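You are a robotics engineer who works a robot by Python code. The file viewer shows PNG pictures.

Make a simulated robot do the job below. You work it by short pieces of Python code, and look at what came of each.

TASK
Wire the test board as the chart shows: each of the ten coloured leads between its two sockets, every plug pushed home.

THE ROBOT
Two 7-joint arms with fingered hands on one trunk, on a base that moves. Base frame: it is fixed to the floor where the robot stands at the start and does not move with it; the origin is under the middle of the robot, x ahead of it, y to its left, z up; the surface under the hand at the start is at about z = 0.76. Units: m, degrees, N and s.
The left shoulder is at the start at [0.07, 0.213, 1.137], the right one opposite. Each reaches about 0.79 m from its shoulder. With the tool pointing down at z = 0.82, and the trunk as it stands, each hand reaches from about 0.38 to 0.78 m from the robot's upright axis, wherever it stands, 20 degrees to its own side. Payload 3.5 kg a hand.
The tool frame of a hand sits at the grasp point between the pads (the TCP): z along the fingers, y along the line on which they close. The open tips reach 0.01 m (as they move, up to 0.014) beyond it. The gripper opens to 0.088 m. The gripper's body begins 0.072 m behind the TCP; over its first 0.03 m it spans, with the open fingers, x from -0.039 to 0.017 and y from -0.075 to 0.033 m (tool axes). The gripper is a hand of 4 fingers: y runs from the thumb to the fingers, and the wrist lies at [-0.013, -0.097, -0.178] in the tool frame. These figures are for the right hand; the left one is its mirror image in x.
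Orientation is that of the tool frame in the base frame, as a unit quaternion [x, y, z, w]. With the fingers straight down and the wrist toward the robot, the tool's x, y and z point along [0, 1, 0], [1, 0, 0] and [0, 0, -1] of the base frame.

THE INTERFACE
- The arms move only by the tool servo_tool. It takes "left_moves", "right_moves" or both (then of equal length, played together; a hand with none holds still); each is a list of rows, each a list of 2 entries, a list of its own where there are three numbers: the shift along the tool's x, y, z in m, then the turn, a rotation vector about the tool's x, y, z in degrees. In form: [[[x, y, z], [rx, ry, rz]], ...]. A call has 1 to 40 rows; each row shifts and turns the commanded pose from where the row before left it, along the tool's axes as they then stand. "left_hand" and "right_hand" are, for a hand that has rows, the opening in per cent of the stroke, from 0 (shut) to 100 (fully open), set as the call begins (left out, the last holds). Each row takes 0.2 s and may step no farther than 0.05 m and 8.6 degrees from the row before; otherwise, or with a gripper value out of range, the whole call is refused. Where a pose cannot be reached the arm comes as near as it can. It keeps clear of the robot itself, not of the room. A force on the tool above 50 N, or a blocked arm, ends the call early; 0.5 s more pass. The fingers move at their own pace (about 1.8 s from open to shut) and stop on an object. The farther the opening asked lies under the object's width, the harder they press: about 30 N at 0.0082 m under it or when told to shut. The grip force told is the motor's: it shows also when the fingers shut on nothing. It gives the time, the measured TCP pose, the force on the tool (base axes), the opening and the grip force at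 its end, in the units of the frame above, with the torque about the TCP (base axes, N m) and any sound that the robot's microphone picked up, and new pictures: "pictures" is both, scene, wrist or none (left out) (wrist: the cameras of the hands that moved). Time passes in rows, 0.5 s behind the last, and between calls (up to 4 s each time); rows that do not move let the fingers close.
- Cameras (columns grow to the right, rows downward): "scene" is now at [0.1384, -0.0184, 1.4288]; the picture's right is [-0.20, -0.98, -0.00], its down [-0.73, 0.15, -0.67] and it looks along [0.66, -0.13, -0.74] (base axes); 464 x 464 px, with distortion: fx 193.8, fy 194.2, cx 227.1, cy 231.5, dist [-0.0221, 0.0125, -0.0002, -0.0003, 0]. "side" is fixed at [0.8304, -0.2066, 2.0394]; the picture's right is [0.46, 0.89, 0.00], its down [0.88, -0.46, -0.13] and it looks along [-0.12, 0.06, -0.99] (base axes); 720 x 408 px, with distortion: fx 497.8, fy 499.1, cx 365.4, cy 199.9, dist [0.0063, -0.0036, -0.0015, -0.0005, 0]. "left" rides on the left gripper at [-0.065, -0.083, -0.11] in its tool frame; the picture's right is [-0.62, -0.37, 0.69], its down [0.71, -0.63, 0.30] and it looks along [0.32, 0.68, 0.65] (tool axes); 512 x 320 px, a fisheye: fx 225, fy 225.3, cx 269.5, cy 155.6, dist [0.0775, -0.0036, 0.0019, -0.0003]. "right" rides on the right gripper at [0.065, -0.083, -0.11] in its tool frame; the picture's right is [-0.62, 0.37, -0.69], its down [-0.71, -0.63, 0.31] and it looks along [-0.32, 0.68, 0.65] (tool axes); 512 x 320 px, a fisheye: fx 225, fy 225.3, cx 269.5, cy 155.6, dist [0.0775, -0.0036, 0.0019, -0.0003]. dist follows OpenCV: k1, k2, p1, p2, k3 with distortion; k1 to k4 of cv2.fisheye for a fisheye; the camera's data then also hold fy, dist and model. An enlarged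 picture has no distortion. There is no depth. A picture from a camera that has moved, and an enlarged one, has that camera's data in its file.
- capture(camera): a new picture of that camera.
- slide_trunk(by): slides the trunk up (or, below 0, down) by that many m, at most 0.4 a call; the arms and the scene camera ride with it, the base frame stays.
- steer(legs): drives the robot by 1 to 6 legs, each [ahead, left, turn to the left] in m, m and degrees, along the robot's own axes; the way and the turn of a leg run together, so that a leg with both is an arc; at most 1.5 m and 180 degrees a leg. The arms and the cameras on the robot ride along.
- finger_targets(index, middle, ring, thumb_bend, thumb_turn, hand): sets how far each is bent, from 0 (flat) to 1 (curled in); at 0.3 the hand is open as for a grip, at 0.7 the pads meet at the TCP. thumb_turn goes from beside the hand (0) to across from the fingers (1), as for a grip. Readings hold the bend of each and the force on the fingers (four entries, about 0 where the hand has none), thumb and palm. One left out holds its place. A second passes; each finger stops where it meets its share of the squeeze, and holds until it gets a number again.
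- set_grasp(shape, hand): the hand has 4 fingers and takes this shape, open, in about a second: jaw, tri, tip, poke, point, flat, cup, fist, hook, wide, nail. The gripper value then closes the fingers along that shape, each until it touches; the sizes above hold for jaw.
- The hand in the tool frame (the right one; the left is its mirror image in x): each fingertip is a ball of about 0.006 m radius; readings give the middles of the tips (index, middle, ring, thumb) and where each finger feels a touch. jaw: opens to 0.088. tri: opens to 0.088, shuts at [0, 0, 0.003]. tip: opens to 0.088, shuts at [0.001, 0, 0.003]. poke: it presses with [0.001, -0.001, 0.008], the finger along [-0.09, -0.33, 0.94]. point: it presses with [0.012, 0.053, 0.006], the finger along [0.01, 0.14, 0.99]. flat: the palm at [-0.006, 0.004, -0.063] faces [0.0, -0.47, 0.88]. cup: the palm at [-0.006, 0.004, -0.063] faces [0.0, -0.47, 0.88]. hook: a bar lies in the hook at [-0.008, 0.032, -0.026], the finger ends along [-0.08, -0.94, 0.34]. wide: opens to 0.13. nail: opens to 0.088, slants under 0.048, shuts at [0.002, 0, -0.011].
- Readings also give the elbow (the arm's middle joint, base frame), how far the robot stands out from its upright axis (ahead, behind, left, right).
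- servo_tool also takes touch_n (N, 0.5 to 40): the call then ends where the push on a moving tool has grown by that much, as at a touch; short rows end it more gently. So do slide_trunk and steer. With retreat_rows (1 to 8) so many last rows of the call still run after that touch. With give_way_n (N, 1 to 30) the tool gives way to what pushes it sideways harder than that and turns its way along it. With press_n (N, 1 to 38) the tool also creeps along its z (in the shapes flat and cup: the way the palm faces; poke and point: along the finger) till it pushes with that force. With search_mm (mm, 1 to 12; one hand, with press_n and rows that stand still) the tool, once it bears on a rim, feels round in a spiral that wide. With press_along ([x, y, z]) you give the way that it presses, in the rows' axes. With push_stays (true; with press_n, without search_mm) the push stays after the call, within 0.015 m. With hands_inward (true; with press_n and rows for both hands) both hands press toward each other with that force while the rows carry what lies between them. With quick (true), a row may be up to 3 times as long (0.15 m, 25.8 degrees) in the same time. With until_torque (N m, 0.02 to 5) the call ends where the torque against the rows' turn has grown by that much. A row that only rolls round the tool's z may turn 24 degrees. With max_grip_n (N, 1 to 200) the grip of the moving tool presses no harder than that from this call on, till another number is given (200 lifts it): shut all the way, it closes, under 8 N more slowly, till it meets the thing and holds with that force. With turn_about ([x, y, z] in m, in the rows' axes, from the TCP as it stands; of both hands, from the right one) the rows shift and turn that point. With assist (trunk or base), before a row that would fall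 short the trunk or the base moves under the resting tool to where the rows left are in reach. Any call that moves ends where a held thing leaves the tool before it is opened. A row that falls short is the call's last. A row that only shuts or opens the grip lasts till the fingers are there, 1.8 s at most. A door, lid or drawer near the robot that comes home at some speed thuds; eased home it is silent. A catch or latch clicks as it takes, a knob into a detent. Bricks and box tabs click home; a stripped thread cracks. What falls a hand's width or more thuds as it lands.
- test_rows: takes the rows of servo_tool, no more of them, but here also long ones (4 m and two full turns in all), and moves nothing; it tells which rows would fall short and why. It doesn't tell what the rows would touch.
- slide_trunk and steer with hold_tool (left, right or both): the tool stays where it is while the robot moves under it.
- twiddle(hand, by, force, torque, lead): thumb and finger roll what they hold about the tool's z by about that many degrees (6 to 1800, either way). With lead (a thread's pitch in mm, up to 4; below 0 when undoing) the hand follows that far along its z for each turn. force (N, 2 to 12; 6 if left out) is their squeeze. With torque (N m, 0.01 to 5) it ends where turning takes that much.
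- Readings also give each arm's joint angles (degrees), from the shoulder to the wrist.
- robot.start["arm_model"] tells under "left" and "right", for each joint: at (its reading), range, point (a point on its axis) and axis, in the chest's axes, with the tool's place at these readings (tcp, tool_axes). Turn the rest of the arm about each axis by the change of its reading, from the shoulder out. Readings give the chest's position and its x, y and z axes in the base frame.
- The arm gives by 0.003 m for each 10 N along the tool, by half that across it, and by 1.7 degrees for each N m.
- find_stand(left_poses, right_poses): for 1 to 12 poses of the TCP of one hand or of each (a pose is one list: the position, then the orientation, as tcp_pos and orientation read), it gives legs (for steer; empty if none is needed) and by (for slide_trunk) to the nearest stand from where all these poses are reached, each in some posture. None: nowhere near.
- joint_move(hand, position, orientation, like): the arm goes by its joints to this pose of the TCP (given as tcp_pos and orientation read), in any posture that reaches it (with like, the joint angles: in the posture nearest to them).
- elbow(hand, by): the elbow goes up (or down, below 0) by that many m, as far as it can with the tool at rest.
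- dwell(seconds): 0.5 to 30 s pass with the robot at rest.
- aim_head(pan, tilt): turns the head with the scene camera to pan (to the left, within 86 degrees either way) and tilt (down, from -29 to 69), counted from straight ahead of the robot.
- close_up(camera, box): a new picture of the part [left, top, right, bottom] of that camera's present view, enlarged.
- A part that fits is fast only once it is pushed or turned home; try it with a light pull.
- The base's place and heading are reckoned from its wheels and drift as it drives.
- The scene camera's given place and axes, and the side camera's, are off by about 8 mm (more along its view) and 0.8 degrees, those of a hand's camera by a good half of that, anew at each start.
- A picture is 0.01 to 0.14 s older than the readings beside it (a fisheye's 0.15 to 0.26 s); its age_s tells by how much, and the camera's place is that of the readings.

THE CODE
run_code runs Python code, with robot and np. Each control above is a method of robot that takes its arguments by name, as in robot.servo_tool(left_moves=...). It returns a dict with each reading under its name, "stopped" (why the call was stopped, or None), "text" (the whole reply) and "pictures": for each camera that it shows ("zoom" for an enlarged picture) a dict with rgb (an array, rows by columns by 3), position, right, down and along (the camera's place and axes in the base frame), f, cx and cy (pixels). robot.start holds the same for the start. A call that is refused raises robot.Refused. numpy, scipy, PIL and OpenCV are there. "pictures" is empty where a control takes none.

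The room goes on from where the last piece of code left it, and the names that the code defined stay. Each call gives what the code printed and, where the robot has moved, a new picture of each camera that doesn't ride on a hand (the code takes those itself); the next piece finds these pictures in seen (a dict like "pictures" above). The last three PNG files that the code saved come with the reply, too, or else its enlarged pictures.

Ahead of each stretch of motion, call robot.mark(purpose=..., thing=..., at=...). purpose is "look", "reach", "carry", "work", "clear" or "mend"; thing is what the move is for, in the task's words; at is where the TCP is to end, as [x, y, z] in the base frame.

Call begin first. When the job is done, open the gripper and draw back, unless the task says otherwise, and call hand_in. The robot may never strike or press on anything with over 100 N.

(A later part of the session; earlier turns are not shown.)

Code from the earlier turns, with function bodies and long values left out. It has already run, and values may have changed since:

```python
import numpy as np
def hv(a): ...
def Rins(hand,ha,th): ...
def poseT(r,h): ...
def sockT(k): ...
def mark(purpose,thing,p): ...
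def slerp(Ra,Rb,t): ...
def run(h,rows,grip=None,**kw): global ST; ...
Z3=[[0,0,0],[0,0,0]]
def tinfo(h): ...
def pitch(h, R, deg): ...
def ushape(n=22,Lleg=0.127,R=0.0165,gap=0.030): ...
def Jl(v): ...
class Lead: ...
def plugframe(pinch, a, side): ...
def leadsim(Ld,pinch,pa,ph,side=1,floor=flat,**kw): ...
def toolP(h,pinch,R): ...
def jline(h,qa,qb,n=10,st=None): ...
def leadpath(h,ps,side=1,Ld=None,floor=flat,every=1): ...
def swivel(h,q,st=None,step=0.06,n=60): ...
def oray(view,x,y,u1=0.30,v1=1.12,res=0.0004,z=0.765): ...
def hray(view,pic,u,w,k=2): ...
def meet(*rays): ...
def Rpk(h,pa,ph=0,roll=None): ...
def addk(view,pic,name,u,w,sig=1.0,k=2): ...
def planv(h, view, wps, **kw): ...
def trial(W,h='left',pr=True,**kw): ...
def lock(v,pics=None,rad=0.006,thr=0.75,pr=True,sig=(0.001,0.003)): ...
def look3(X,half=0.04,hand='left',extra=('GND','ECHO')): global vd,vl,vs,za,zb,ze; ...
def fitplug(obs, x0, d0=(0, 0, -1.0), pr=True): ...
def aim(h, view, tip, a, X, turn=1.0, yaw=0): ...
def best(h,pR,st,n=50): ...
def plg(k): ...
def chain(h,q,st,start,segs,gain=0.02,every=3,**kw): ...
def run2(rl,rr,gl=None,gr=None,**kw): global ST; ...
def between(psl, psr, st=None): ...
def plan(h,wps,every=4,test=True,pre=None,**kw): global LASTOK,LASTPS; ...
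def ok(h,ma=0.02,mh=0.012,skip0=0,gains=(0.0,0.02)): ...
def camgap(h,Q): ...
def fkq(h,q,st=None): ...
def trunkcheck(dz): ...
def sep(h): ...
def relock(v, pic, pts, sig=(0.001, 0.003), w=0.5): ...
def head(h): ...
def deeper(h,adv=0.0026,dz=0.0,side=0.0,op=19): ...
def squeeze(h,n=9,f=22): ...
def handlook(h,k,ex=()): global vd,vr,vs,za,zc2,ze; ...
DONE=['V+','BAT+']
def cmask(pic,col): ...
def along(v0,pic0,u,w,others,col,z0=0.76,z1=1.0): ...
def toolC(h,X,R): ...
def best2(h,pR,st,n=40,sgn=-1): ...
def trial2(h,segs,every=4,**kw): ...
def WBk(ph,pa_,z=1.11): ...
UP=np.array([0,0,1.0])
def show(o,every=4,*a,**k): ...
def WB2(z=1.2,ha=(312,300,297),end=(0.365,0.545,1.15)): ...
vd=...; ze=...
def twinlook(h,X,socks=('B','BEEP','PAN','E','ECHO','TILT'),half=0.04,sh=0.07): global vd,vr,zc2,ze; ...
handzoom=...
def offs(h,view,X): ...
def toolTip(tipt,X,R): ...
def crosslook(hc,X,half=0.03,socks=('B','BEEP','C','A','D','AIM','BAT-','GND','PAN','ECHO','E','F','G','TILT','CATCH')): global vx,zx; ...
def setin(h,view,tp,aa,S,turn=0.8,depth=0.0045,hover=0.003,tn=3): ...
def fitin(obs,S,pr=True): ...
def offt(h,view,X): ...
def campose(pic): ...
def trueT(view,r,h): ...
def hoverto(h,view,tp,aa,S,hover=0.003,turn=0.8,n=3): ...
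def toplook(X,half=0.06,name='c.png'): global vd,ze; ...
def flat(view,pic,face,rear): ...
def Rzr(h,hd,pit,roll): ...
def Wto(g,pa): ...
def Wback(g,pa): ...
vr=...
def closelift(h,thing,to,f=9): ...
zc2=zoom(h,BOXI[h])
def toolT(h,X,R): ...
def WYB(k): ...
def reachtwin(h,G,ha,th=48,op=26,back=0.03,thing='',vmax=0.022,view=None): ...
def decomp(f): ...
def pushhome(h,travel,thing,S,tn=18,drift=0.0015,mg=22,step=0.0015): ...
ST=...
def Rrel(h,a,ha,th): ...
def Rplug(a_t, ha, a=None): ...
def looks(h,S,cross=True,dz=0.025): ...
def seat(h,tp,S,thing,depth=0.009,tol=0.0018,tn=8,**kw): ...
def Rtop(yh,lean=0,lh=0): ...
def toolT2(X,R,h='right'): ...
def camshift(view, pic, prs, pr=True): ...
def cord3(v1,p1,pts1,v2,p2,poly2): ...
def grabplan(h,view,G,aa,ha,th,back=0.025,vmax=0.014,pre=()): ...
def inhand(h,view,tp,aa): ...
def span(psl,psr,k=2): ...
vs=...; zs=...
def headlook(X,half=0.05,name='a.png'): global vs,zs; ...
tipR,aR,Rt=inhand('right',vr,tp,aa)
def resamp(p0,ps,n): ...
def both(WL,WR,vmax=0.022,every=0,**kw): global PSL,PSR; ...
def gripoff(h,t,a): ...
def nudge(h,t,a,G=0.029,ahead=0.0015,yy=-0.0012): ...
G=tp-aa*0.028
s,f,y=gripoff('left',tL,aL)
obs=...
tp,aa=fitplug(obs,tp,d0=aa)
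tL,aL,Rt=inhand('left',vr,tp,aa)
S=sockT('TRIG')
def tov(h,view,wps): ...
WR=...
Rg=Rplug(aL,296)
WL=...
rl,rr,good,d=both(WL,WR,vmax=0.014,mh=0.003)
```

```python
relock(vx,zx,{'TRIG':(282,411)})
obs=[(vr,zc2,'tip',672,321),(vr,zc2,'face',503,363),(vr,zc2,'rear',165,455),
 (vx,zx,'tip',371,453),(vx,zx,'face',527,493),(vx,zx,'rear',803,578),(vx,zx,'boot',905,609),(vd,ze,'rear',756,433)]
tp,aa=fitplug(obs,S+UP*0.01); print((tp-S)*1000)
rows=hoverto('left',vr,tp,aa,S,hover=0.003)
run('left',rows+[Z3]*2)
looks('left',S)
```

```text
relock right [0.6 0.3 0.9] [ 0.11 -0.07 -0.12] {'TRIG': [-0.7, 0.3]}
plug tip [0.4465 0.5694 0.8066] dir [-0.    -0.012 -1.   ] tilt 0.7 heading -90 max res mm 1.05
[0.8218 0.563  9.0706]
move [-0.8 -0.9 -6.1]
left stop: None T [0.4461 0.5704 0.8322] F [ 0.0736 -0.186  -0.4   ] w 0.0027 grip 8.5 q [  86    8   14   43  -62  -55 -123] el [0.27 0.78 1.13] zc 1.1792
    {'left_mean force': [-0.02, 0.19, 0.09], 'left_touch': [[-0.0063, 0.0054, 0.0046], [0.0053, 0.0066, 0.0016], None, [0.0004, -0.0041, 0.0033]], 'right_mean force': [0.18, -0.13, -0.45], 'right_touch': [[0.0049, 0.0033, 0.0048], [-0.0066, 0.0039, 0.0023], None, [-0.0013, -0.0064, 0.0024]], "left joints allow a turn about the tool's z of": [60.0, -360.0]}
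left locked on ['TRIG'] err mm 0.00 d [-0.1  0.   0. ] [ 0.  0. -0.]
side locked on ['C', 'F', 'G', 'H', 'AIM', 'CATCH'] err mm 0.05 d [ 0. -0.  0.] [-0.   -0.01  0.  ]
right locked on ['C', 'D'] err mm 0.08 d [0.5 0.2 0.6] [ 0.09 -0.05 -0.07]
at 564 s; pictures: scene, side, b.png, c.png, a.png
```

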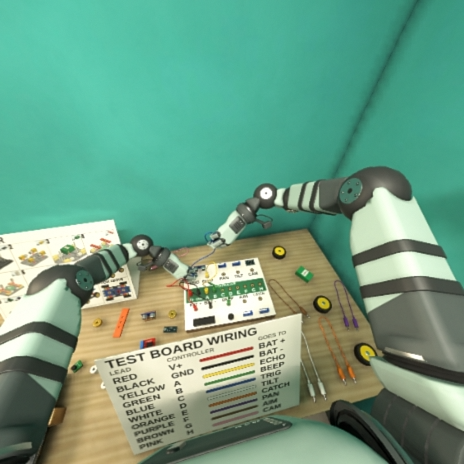

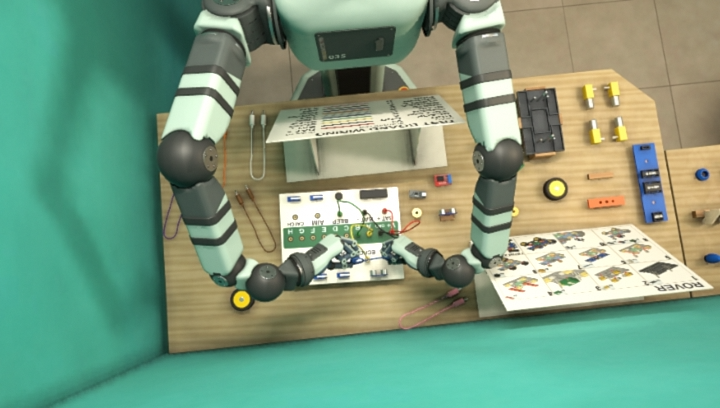

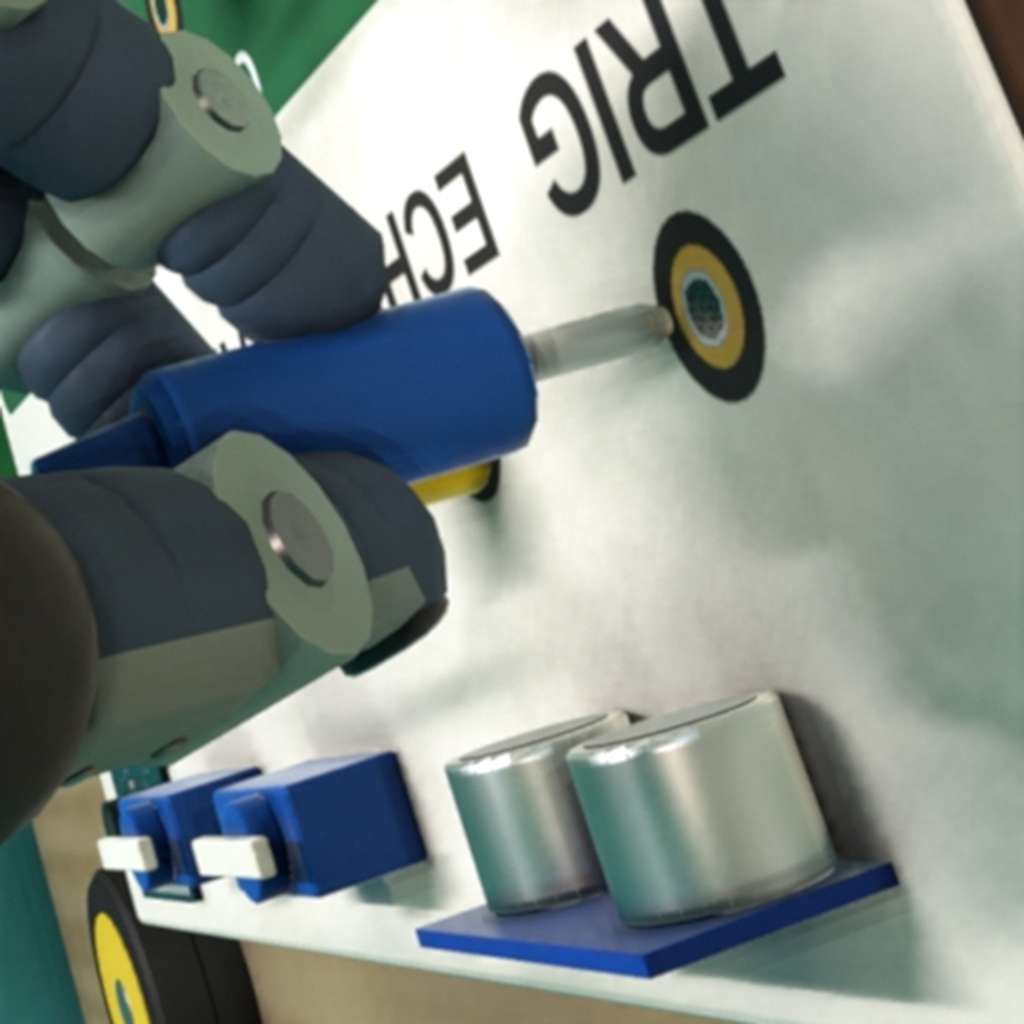

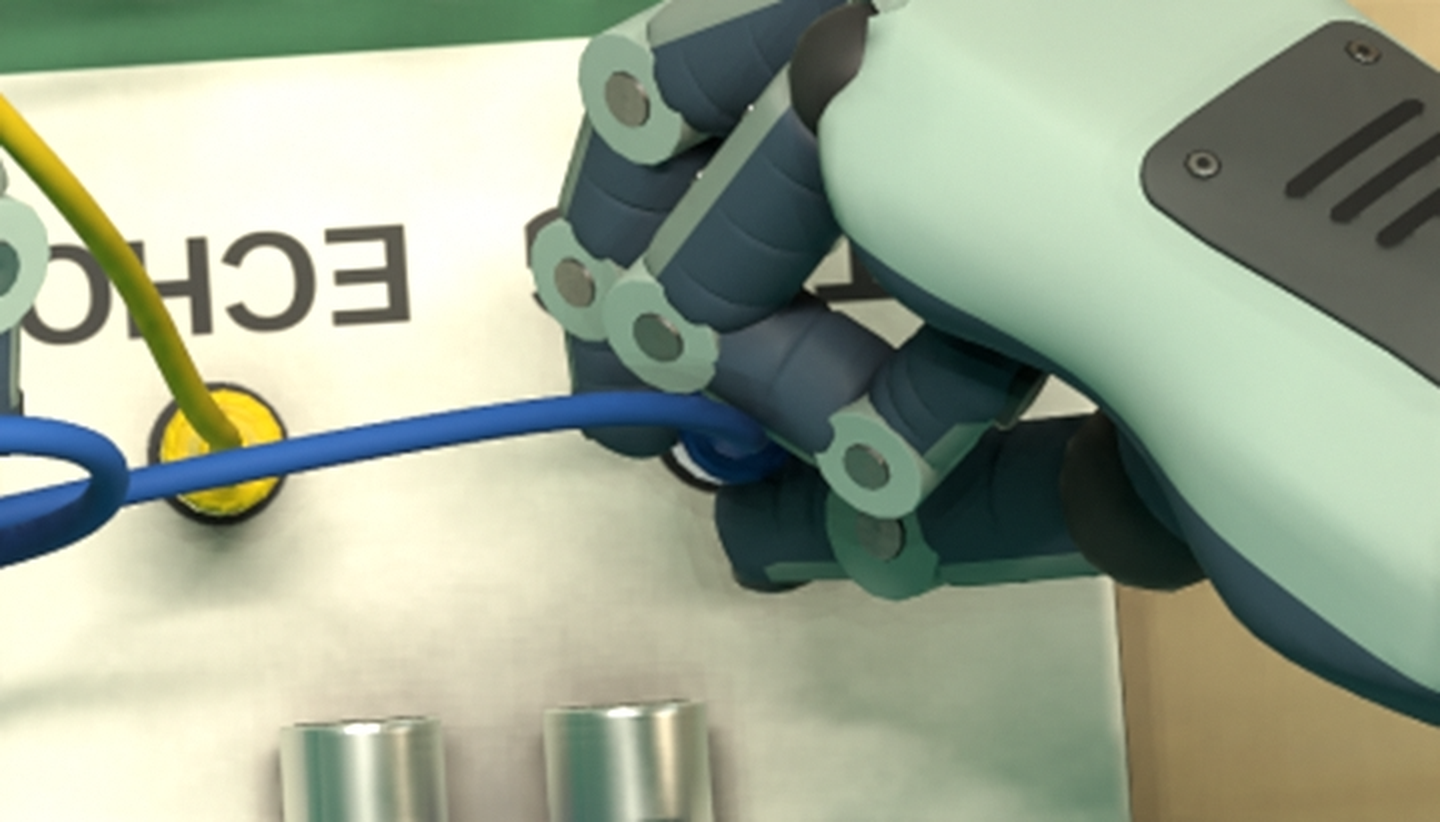

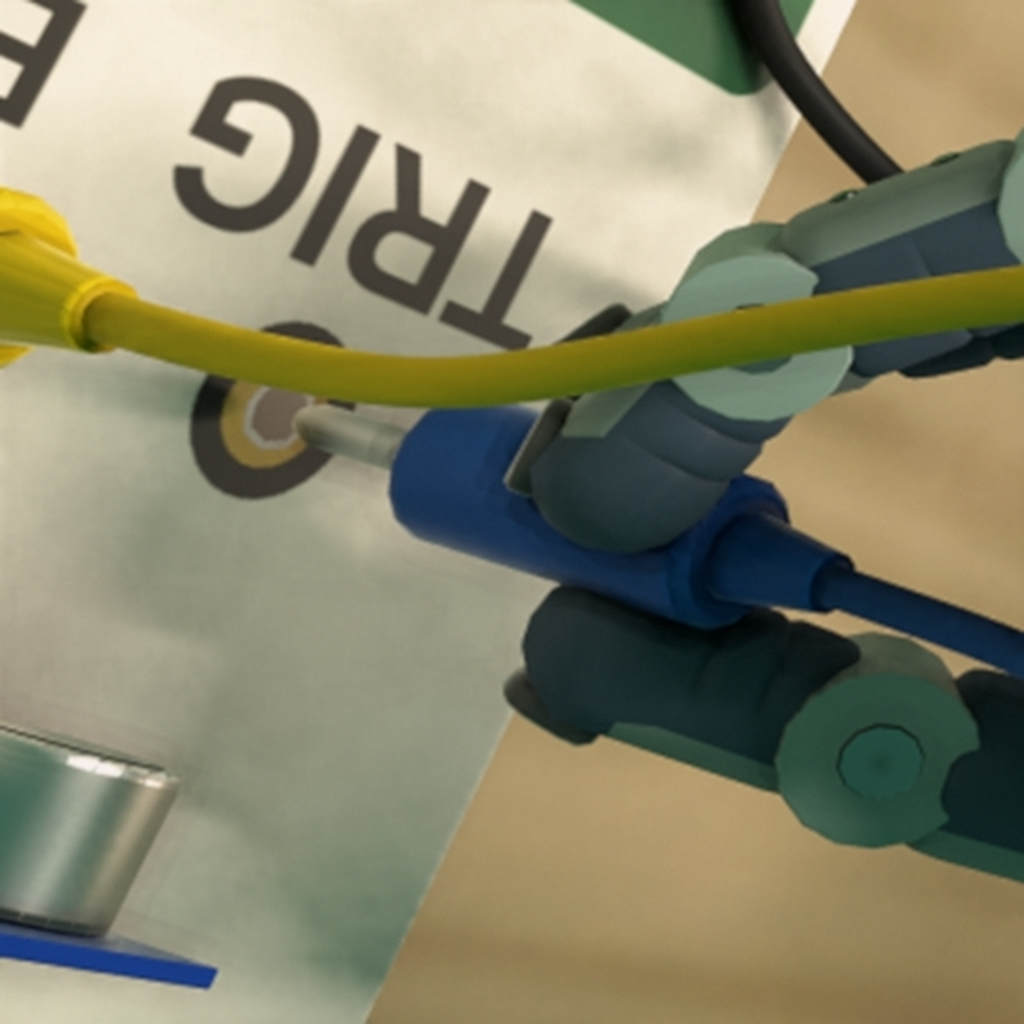

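```python
relock(vx,zx,{'TRIG':(273,410)})
obs=[(vr,zc2,'tip',673,321),(vr,zc2,'face',503,363),(vr,zc2,'rear',165,455),
 (vx,zx,'tip',295,421),(vx,zx,'face',450,463),(vx,zx,'rear',728,551),(vx,zx,'boot',833,583),(vd,ze,'rear',733,433)]
tp,aa=fitplug(obs,S+UP*0.003); print((tp-S)*1000)
if seat('left',tp,S,'blue plug in TRIG',depth=0.010):
    print(ST['stopped']); looks('left',S)
```

```text
relock right [0.4 0.3 0.6] [ 0.07 -0.03 -0.13] {'TRIG': [-0.5, 0.3]}
plug tip [0.446  0.5682 0.8009] dir [-0.006  0.001 -1.   ] tilt 0.3 heading 170 max res mm 1.17
[ 0.2322 -0.6186  3.3863]
offset mm [-0.2  0.6 -3.4]
left stop: None T [0.445  0.5711 0.8206] F [ 0.0543 -0.4087  3.3   ] w 0.0028 grip 8.8 q [  83    8   16   40  -61  -56 -124] el [0.27 0.78 1.12] zc 1.1791
    {'left_touch': [[-0.0057, 0.0064, 0.0055], [0.0043, 0.0063, 0.0022], None, [-0.0008, -0.0037, 0.0028]], 'right_touch': [[0.0051, 0.002, 0.0052], [-0.0075, 0.0044, 0.0018], None, [-0.002, -0.0072, 0.0025]], "left joints allow a turn about the tool's z of": [60.0, -360.0]}
  pinch [0.4464 0.569  0.8175] ff [4.7, 5.6, 0.0, 0.0, 10.3, 0.0] tips [-0.009, 0.0093, 0.004] [0.0009, -0.008, 0.0021] touch [[-0.0057, 0.0064, 0.0055], [0.0043, 0.0063, 0.0022], None, [-0.0008, -0.0037, 0.0028]] depth [0.0078, -0.0011, None, 0.0027]
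None
left locked on ['TRIG'] err mm 0.01 d [ 0.6 -0.7  0.7] [-0.07  0.    0.06]
side locked on ['C', 'F', 'G', 'H', 'AIM', 'CATCH'] err mm 0.05 d [ 0. -0.  0.] [-0.   -0.01 -0.  ]
right locked on ['C', 'D'] err mm 0.07 d [0.5 0.3 0.5] [ 0.08 -0.06 -0.07]
at 567 s; pictures: scene, side, b.png, c.png, a.png
```

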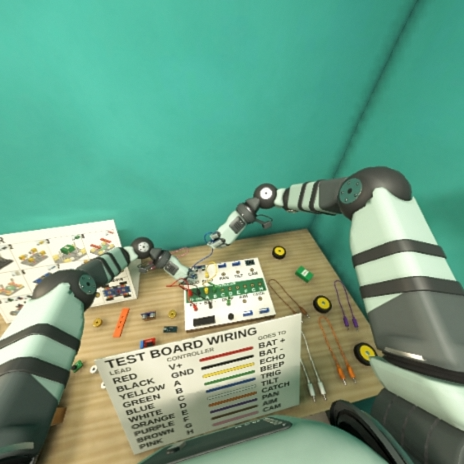

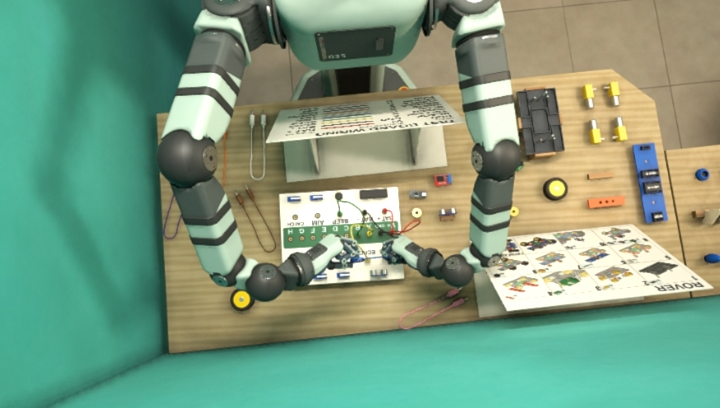

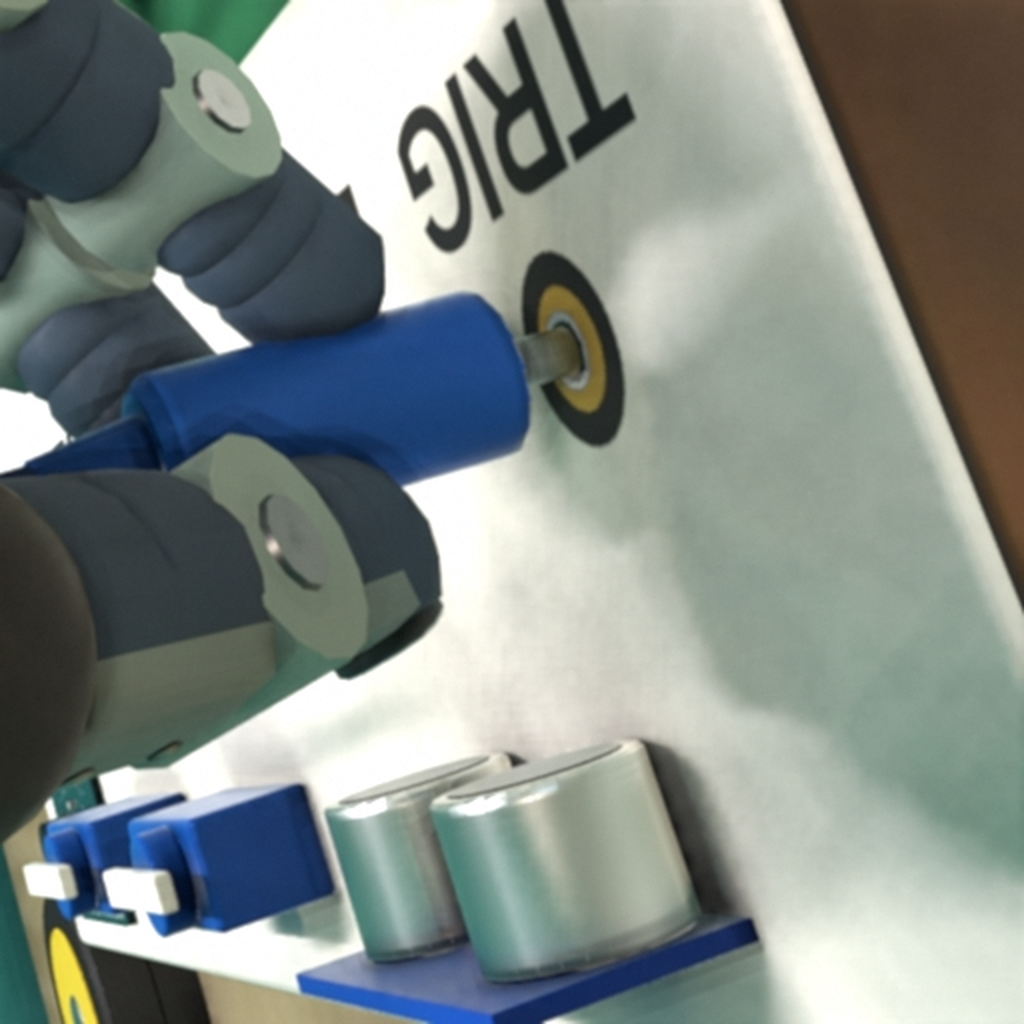

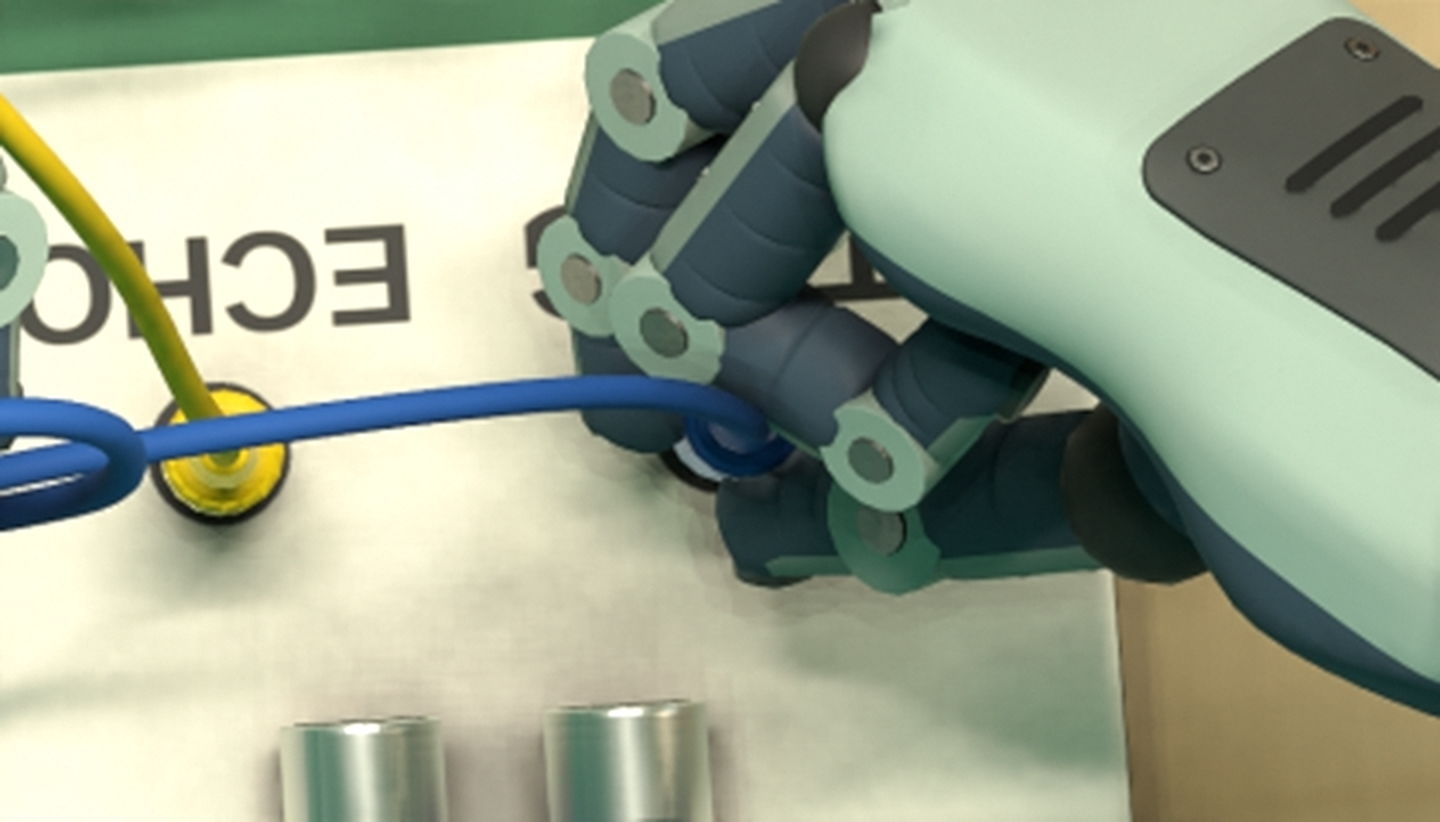

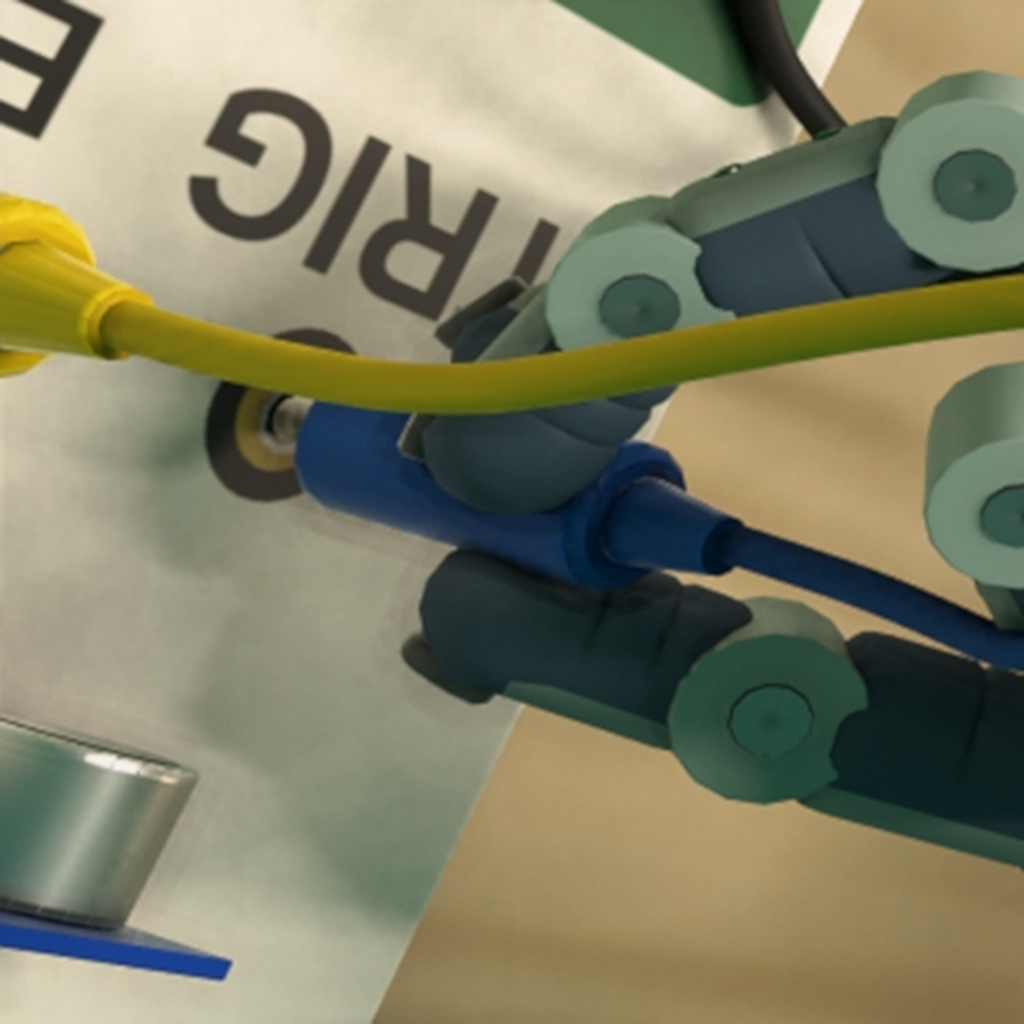

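```python
pushhome('left',0.0115,'blue plug in TRIG',S,tn=13,drift=0.0,mg=14)
looks('left',S,dz=0.015)
```

```text
left stop: None T [0.4459 0.5708 0.814 ] F [-1.1469  1.2668 12.1   ] w 0.0029 grip 14.2 q [  80    8   18   37  -59  -58 -125] el [0.27 0.77 1.1 ] zc 1.1797
    {'left_touch': [[-0.0059, 0.0065, 0.0044], [0.0058, 0.0049, 0.0008], None, [0.0006, -0.004, 0.0018]], 'right_touch': [[0.0045, 0.0031, 0.0048], [-0.0064, 0.004, 0.0019], None, [-0.0011, -0.0073, 0.003]], "left joints allow a turn about the tool's z of": [60.0, -220.0], 'heard': 'snap'}
HEARD snap
  pinch [0.4472 0.5687 0.8109] ff [9.4, 7.6, 0.0, 0.0, 15.1, 0.0] tips [-0.0078, 0.0089, 0.0029] [0.0018, -0.0088, 0.0028] touch [[-0.0059, 0.0065, 0.0044], [0.0058, 0.0049, 0.0008], None, [0.0006, -0.004, 0.0018]] depth [0.007, -0.0031, None, 0.0011]
left no sockets
side locked on ['C', 'F', 'G', 'H', 'AIM', 'CATCH'] err mm 0.06 d [ 0. -0.  0.] [-0.   -0.01 -0.01]
right locked on ['C', 'D'] err mm 0.04 d [ 0.7 -0.7 -0.2] [-0.09 -0.08 -0.05]
at 569 s; pictures: scene, side, b.png, c.png, a.png
```

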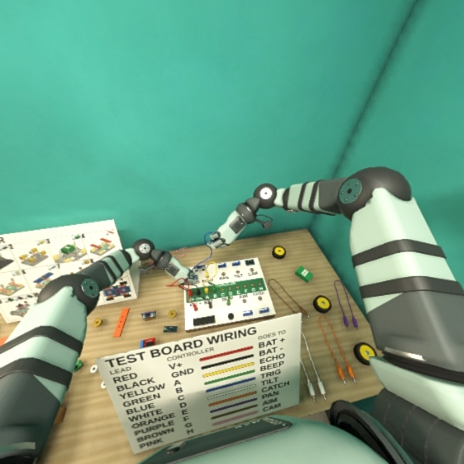

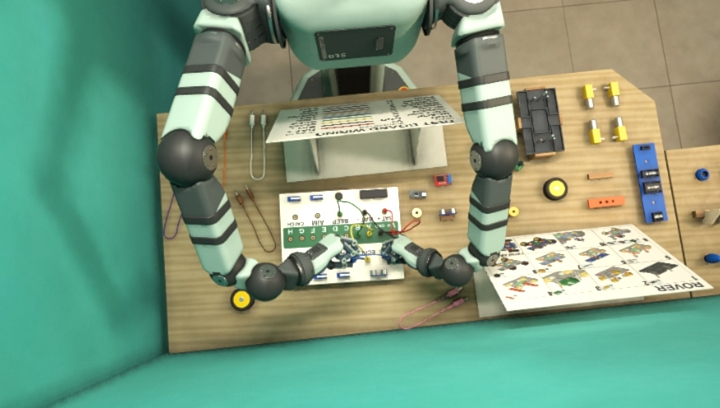

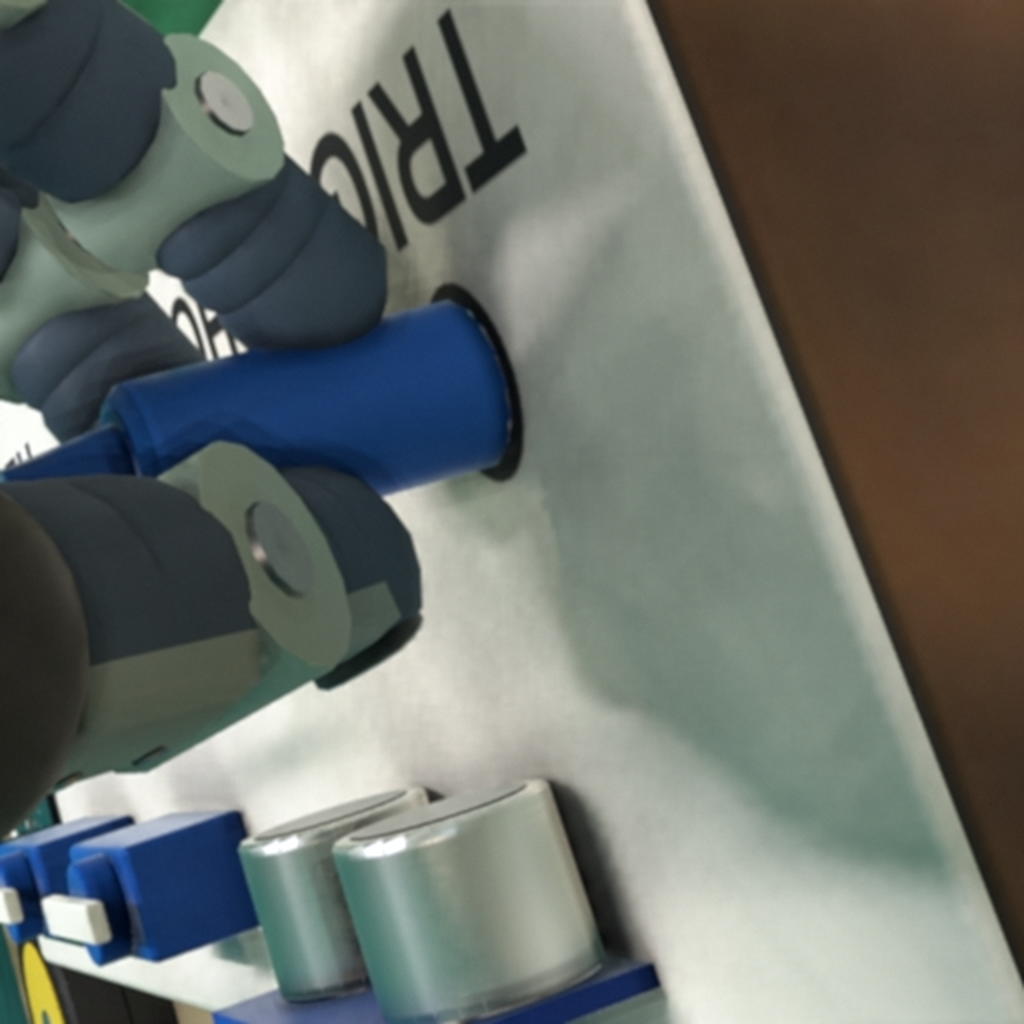

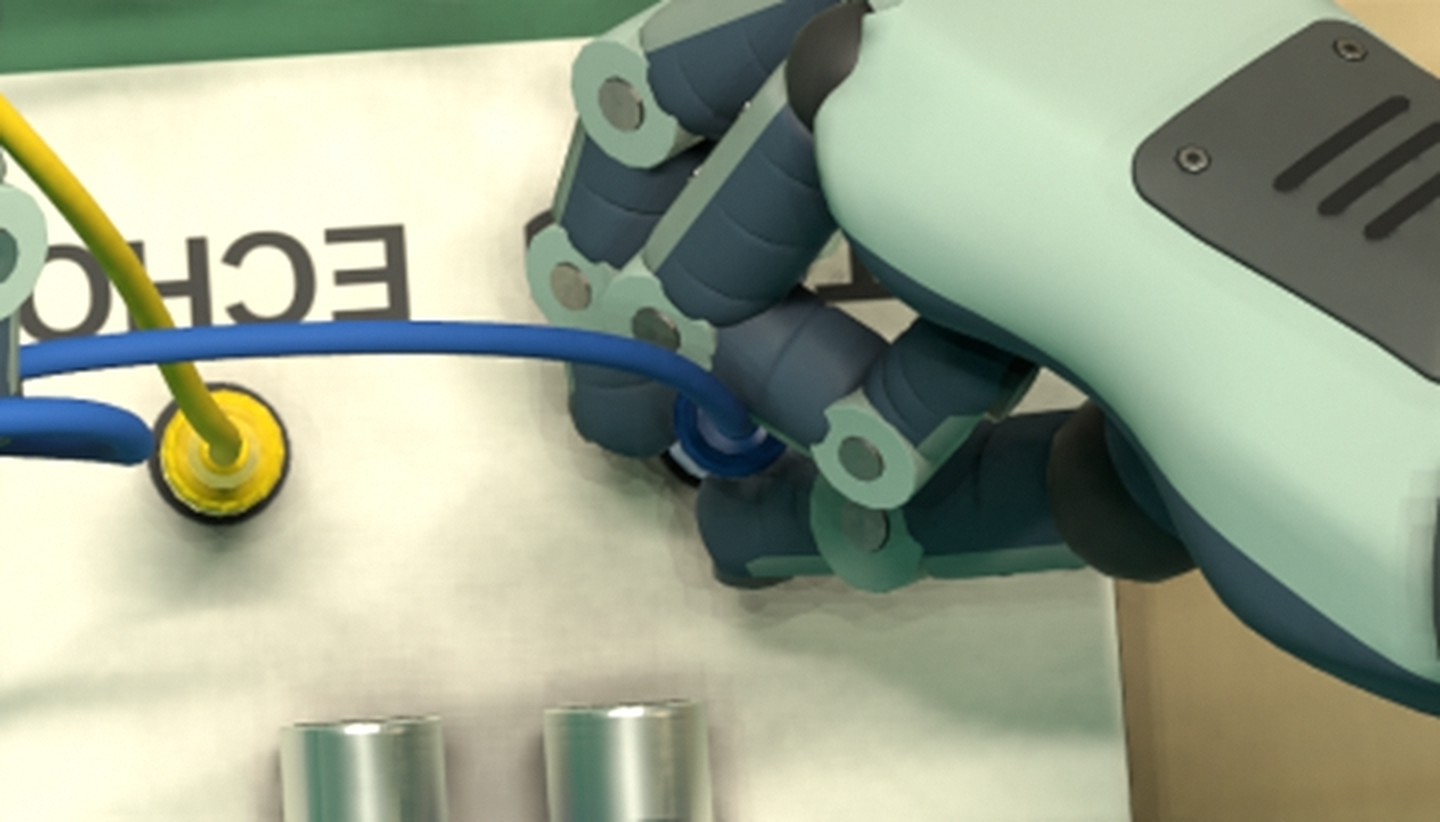

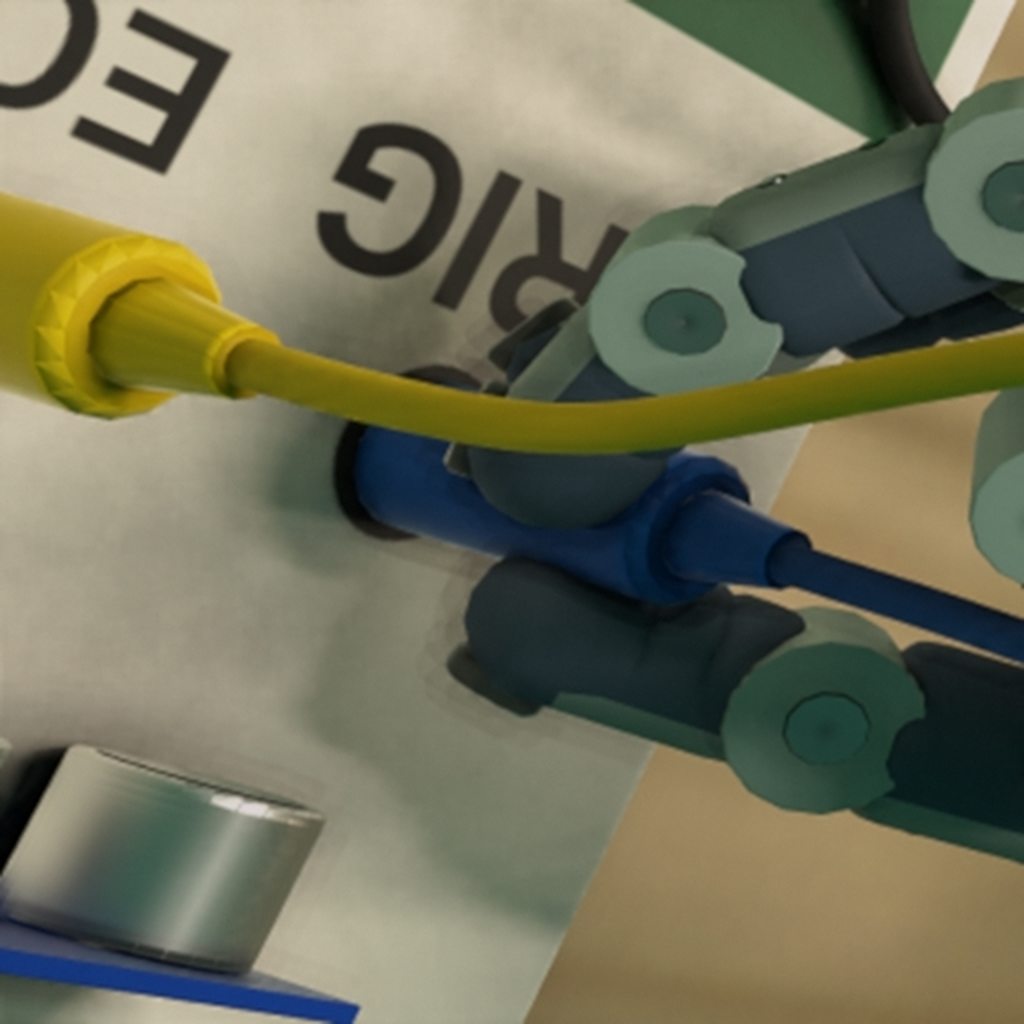

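```python
DONE.append('TRIG')
pR,RR=poseT(ST,'right'); X=pR+UP*-0.003
handzoom('right',X,0.07,socks=('C','D','PAN','E','TILT')); headlook(X-UP*0.04,0.11)
```

```text
right locked on ['C', 'D', 'PAN', 'E', 'AIM'] err mm 0.08 d [ 0.7 -0.9 -0. ] [-0.09 -0.05 -0.09]
side locked on ['F', 'G', 'H', 'AIM', 'CATCH', 'C'] err mm 0.04 d [ 0. -0.  0.] [-0.   -0.    0.02]
scene locked on ['D', 'E', 'F', 'G', 'H', 'AIM', 'CATCH', 'CAM', 'PAN', 'TILT'] err mm 0.05 d [-0.1 -0.   0. ] [-0.01  0.01 -0.02]
at 569 s; pictures: b.png, c.png, a.png
```

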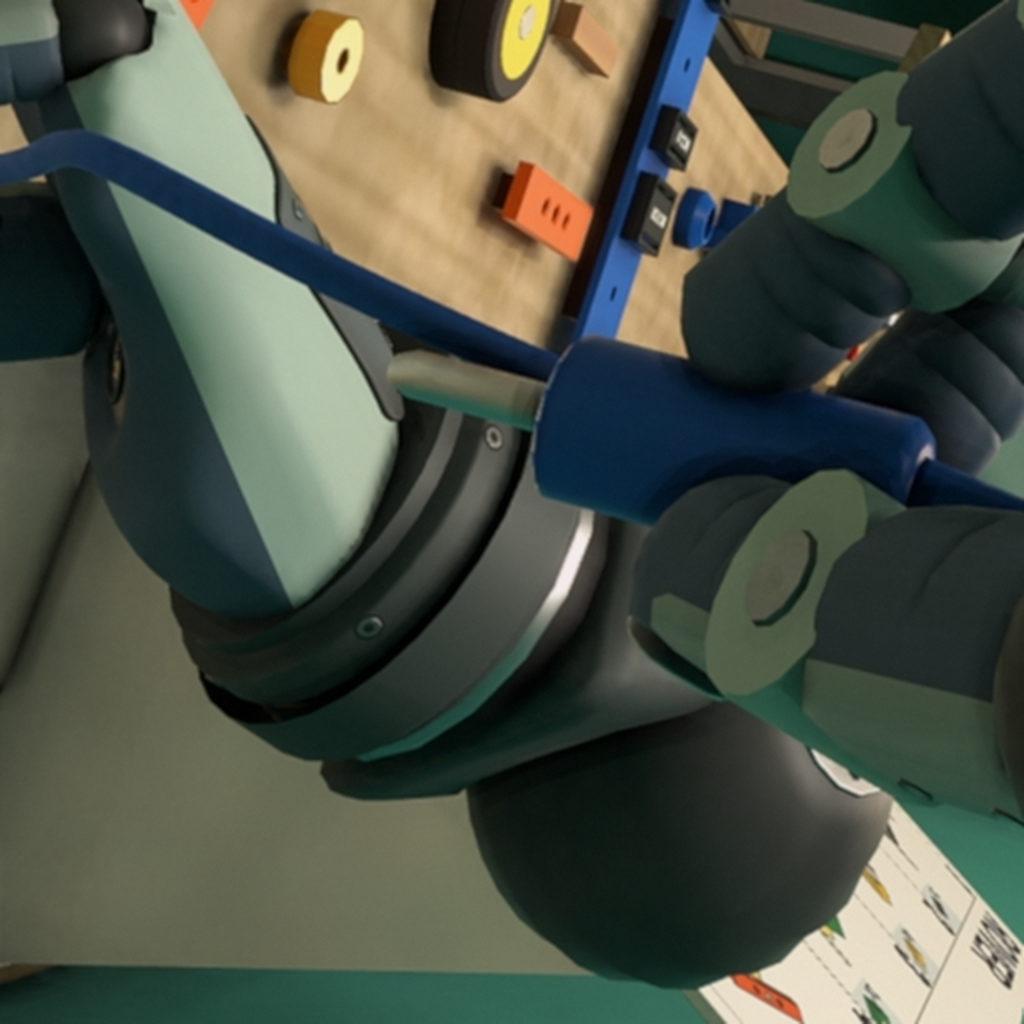

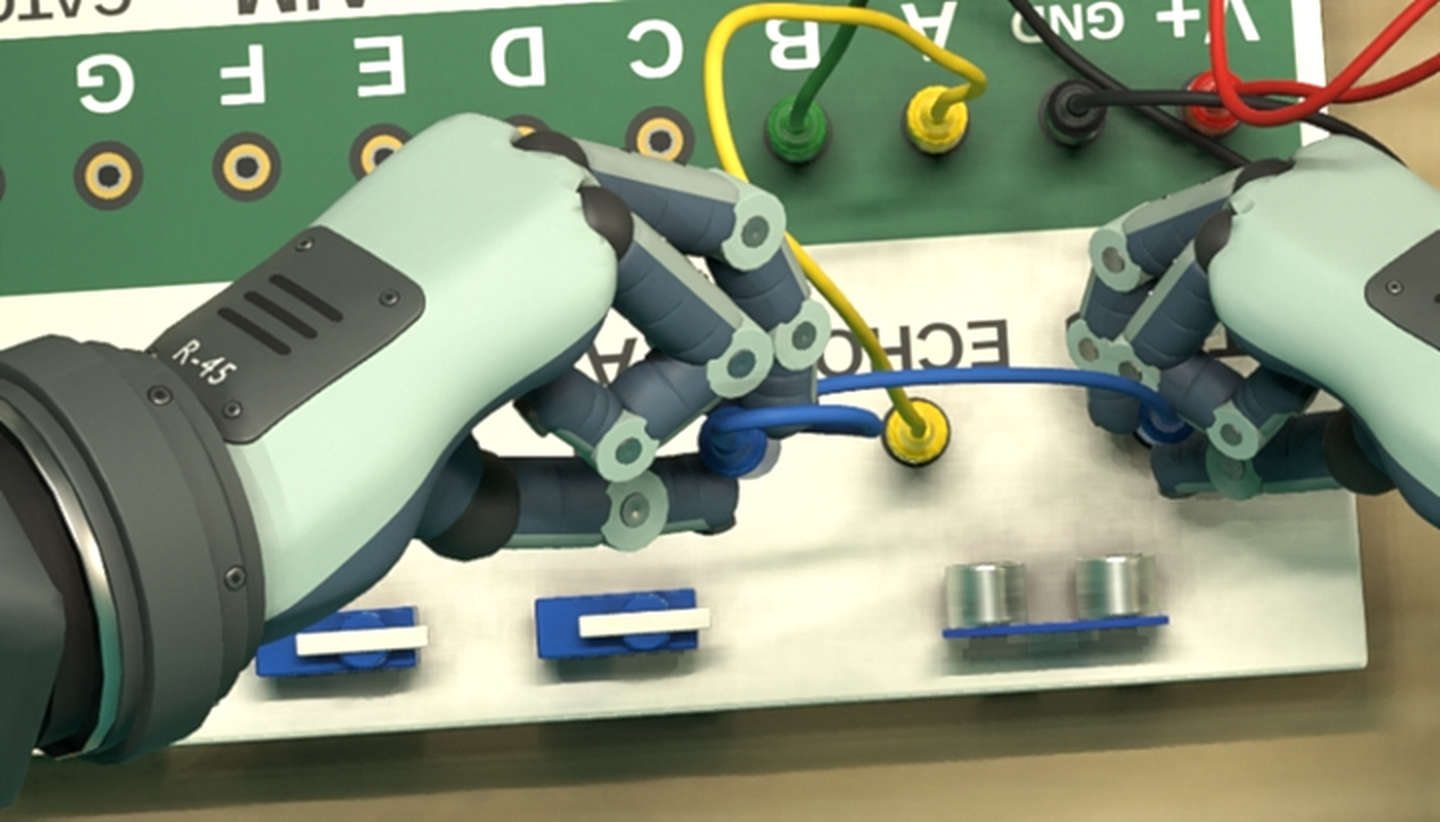

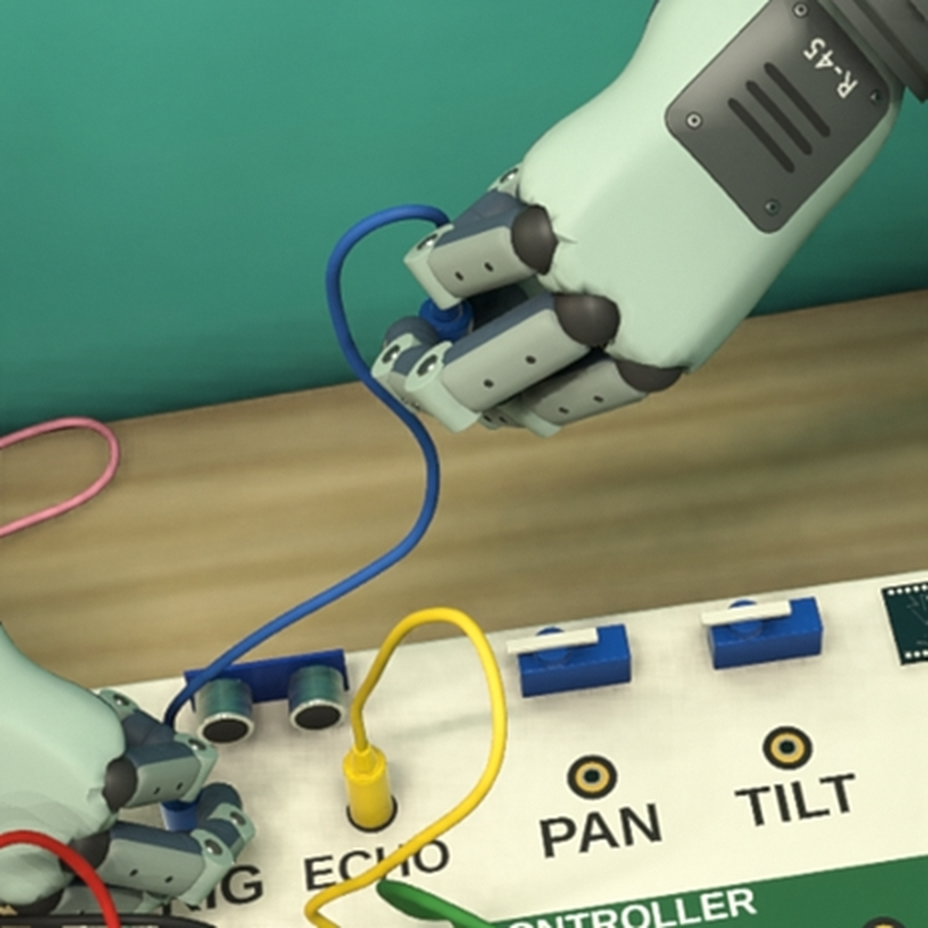

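```python
obs=[(vr,zc2,'tip',389,368),(vr,zc2,'face',563,412),(vr,zc2,'rear',900,492),(vd,ze,'rear',733,441),(vd,ze,'face',749,446),(vs,zs,'rear',446,316)]
tp,aa=fitplug(obs,pR-UP*0.03)
tipR,aR,Rt=inhand('right',vr,tp,aa); gripoff('right',tipR,aR)
S=sockT('C'); Rg=Rplug(aR,68)
WRc=tov('right',vr,[toolTip(tipR,S+np.array([0.035,-0.045,0.125]),slerp(Rt,Rg,0.5)),toolTip(tipR,S+np.array([0.012,-0.06,0.06]),Rg),toolTip(tipR,S+np.array([0.003,-0.03,0.022]),Rg),toolTip(tipR,S+UP*0.010,Rg)])
rr=plan('right',WRc,every=4,vmax=0.015); okr=ok('right',mh=0.002); psr=LASTPS
pL,RL=poseT(ST,'left'); RLe=Rins('left',302,48)
WL=[(pL-hv(296)*0.018+UP*0.016,RL),(np.array([0.435,0.615,0.89]),RL),(np.array([0.41,0.60,0.97]),slerp(RL,RLe,0.7)),(np.array([0.375,0.56,1.0]),RLe)]
rl=plan('left',WL,every=0,vmax=0.02); okl=ok('left',skip0=3); psl=LASTPS
print(okr,okl,between(psl,[poseT(ST,'right')]*4+psr),len(rl),len(rr))
```

```text
plug tip [0.4447 0.4896 0.9674] dir [ 0.034  0.082 -0.996] tilt 5.1 heading 68 max res mm 0.92
in tool [ 0.0193 -0.0033  0.0255] [ 0.6481 -0.0546  0.7596] th 40.6
along 30.1 mm; tripod is ahead of the axis by 0.5, toward the fingers by 1.3
gain 0.0 arm 0.096 chart @17 hand 0.016 plugs @15 maxerr 0.000 end q [  97    8    2   72  -62  -42 -137]
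   0 [0.439 0.482 0.997] q [ 113   16   14   72  -61  -51 -122] e 0.000 arm 0.136 wallB hand 0.136 wallB self 0.09
   4 [0.42  0.437 0.971] q [ 113   23   15   78  -52  -57 -134] e 0.000 arm 0.142 chart hand 0.142 plugs self 0.10
   8 [0.399 0.415 0.922] q [ 109   23   12   78  -49  -58 -142] e 0.000 arm 0.135 chart hand 0.093 plugs self 0.10
   12 [0.383 0.421 0.868] q [ 103   20   10   76  -49  -54 -147] e 0.000 arm 0.120 chart hand 0.039 plugs self 0.10
   16 [0.377 0.467 0.839] q [  99   14   11   76  -48  -48 -146] e 0.000 arm 0.103 chart hand 0.016 plugs self 0.09
   17 [0.376 0.471 0.839] q [  98   14   11   75  -48  -47 -146] e 0.000 arm 0.102 chart hand 0.017 plugs self 0.09
gain 0.02 arm 0.102 chart @17 hand 0.016 plugs @15 maxerr 0.000 end q [  98   14   11   75  -48  -47 -146]
18 rows: every row is in reach
gain 0.0 arm 0.033 rover @0 hand 0.001 plugs @0 maxerr 0.000 end q [ 126    2   -7   96  -72  -28 -132]
gain 0.02 arm 0.034 rover @2 hand 0.001 plugs @0 maxerr 0.000 end q [ 127   19   14  101  -43  -38 -144]
15 rows: every row is in reach
arms apart 0.109 @21
True True 0.1093907991679301 15 18
at 569 s; pictures: scene, side
```

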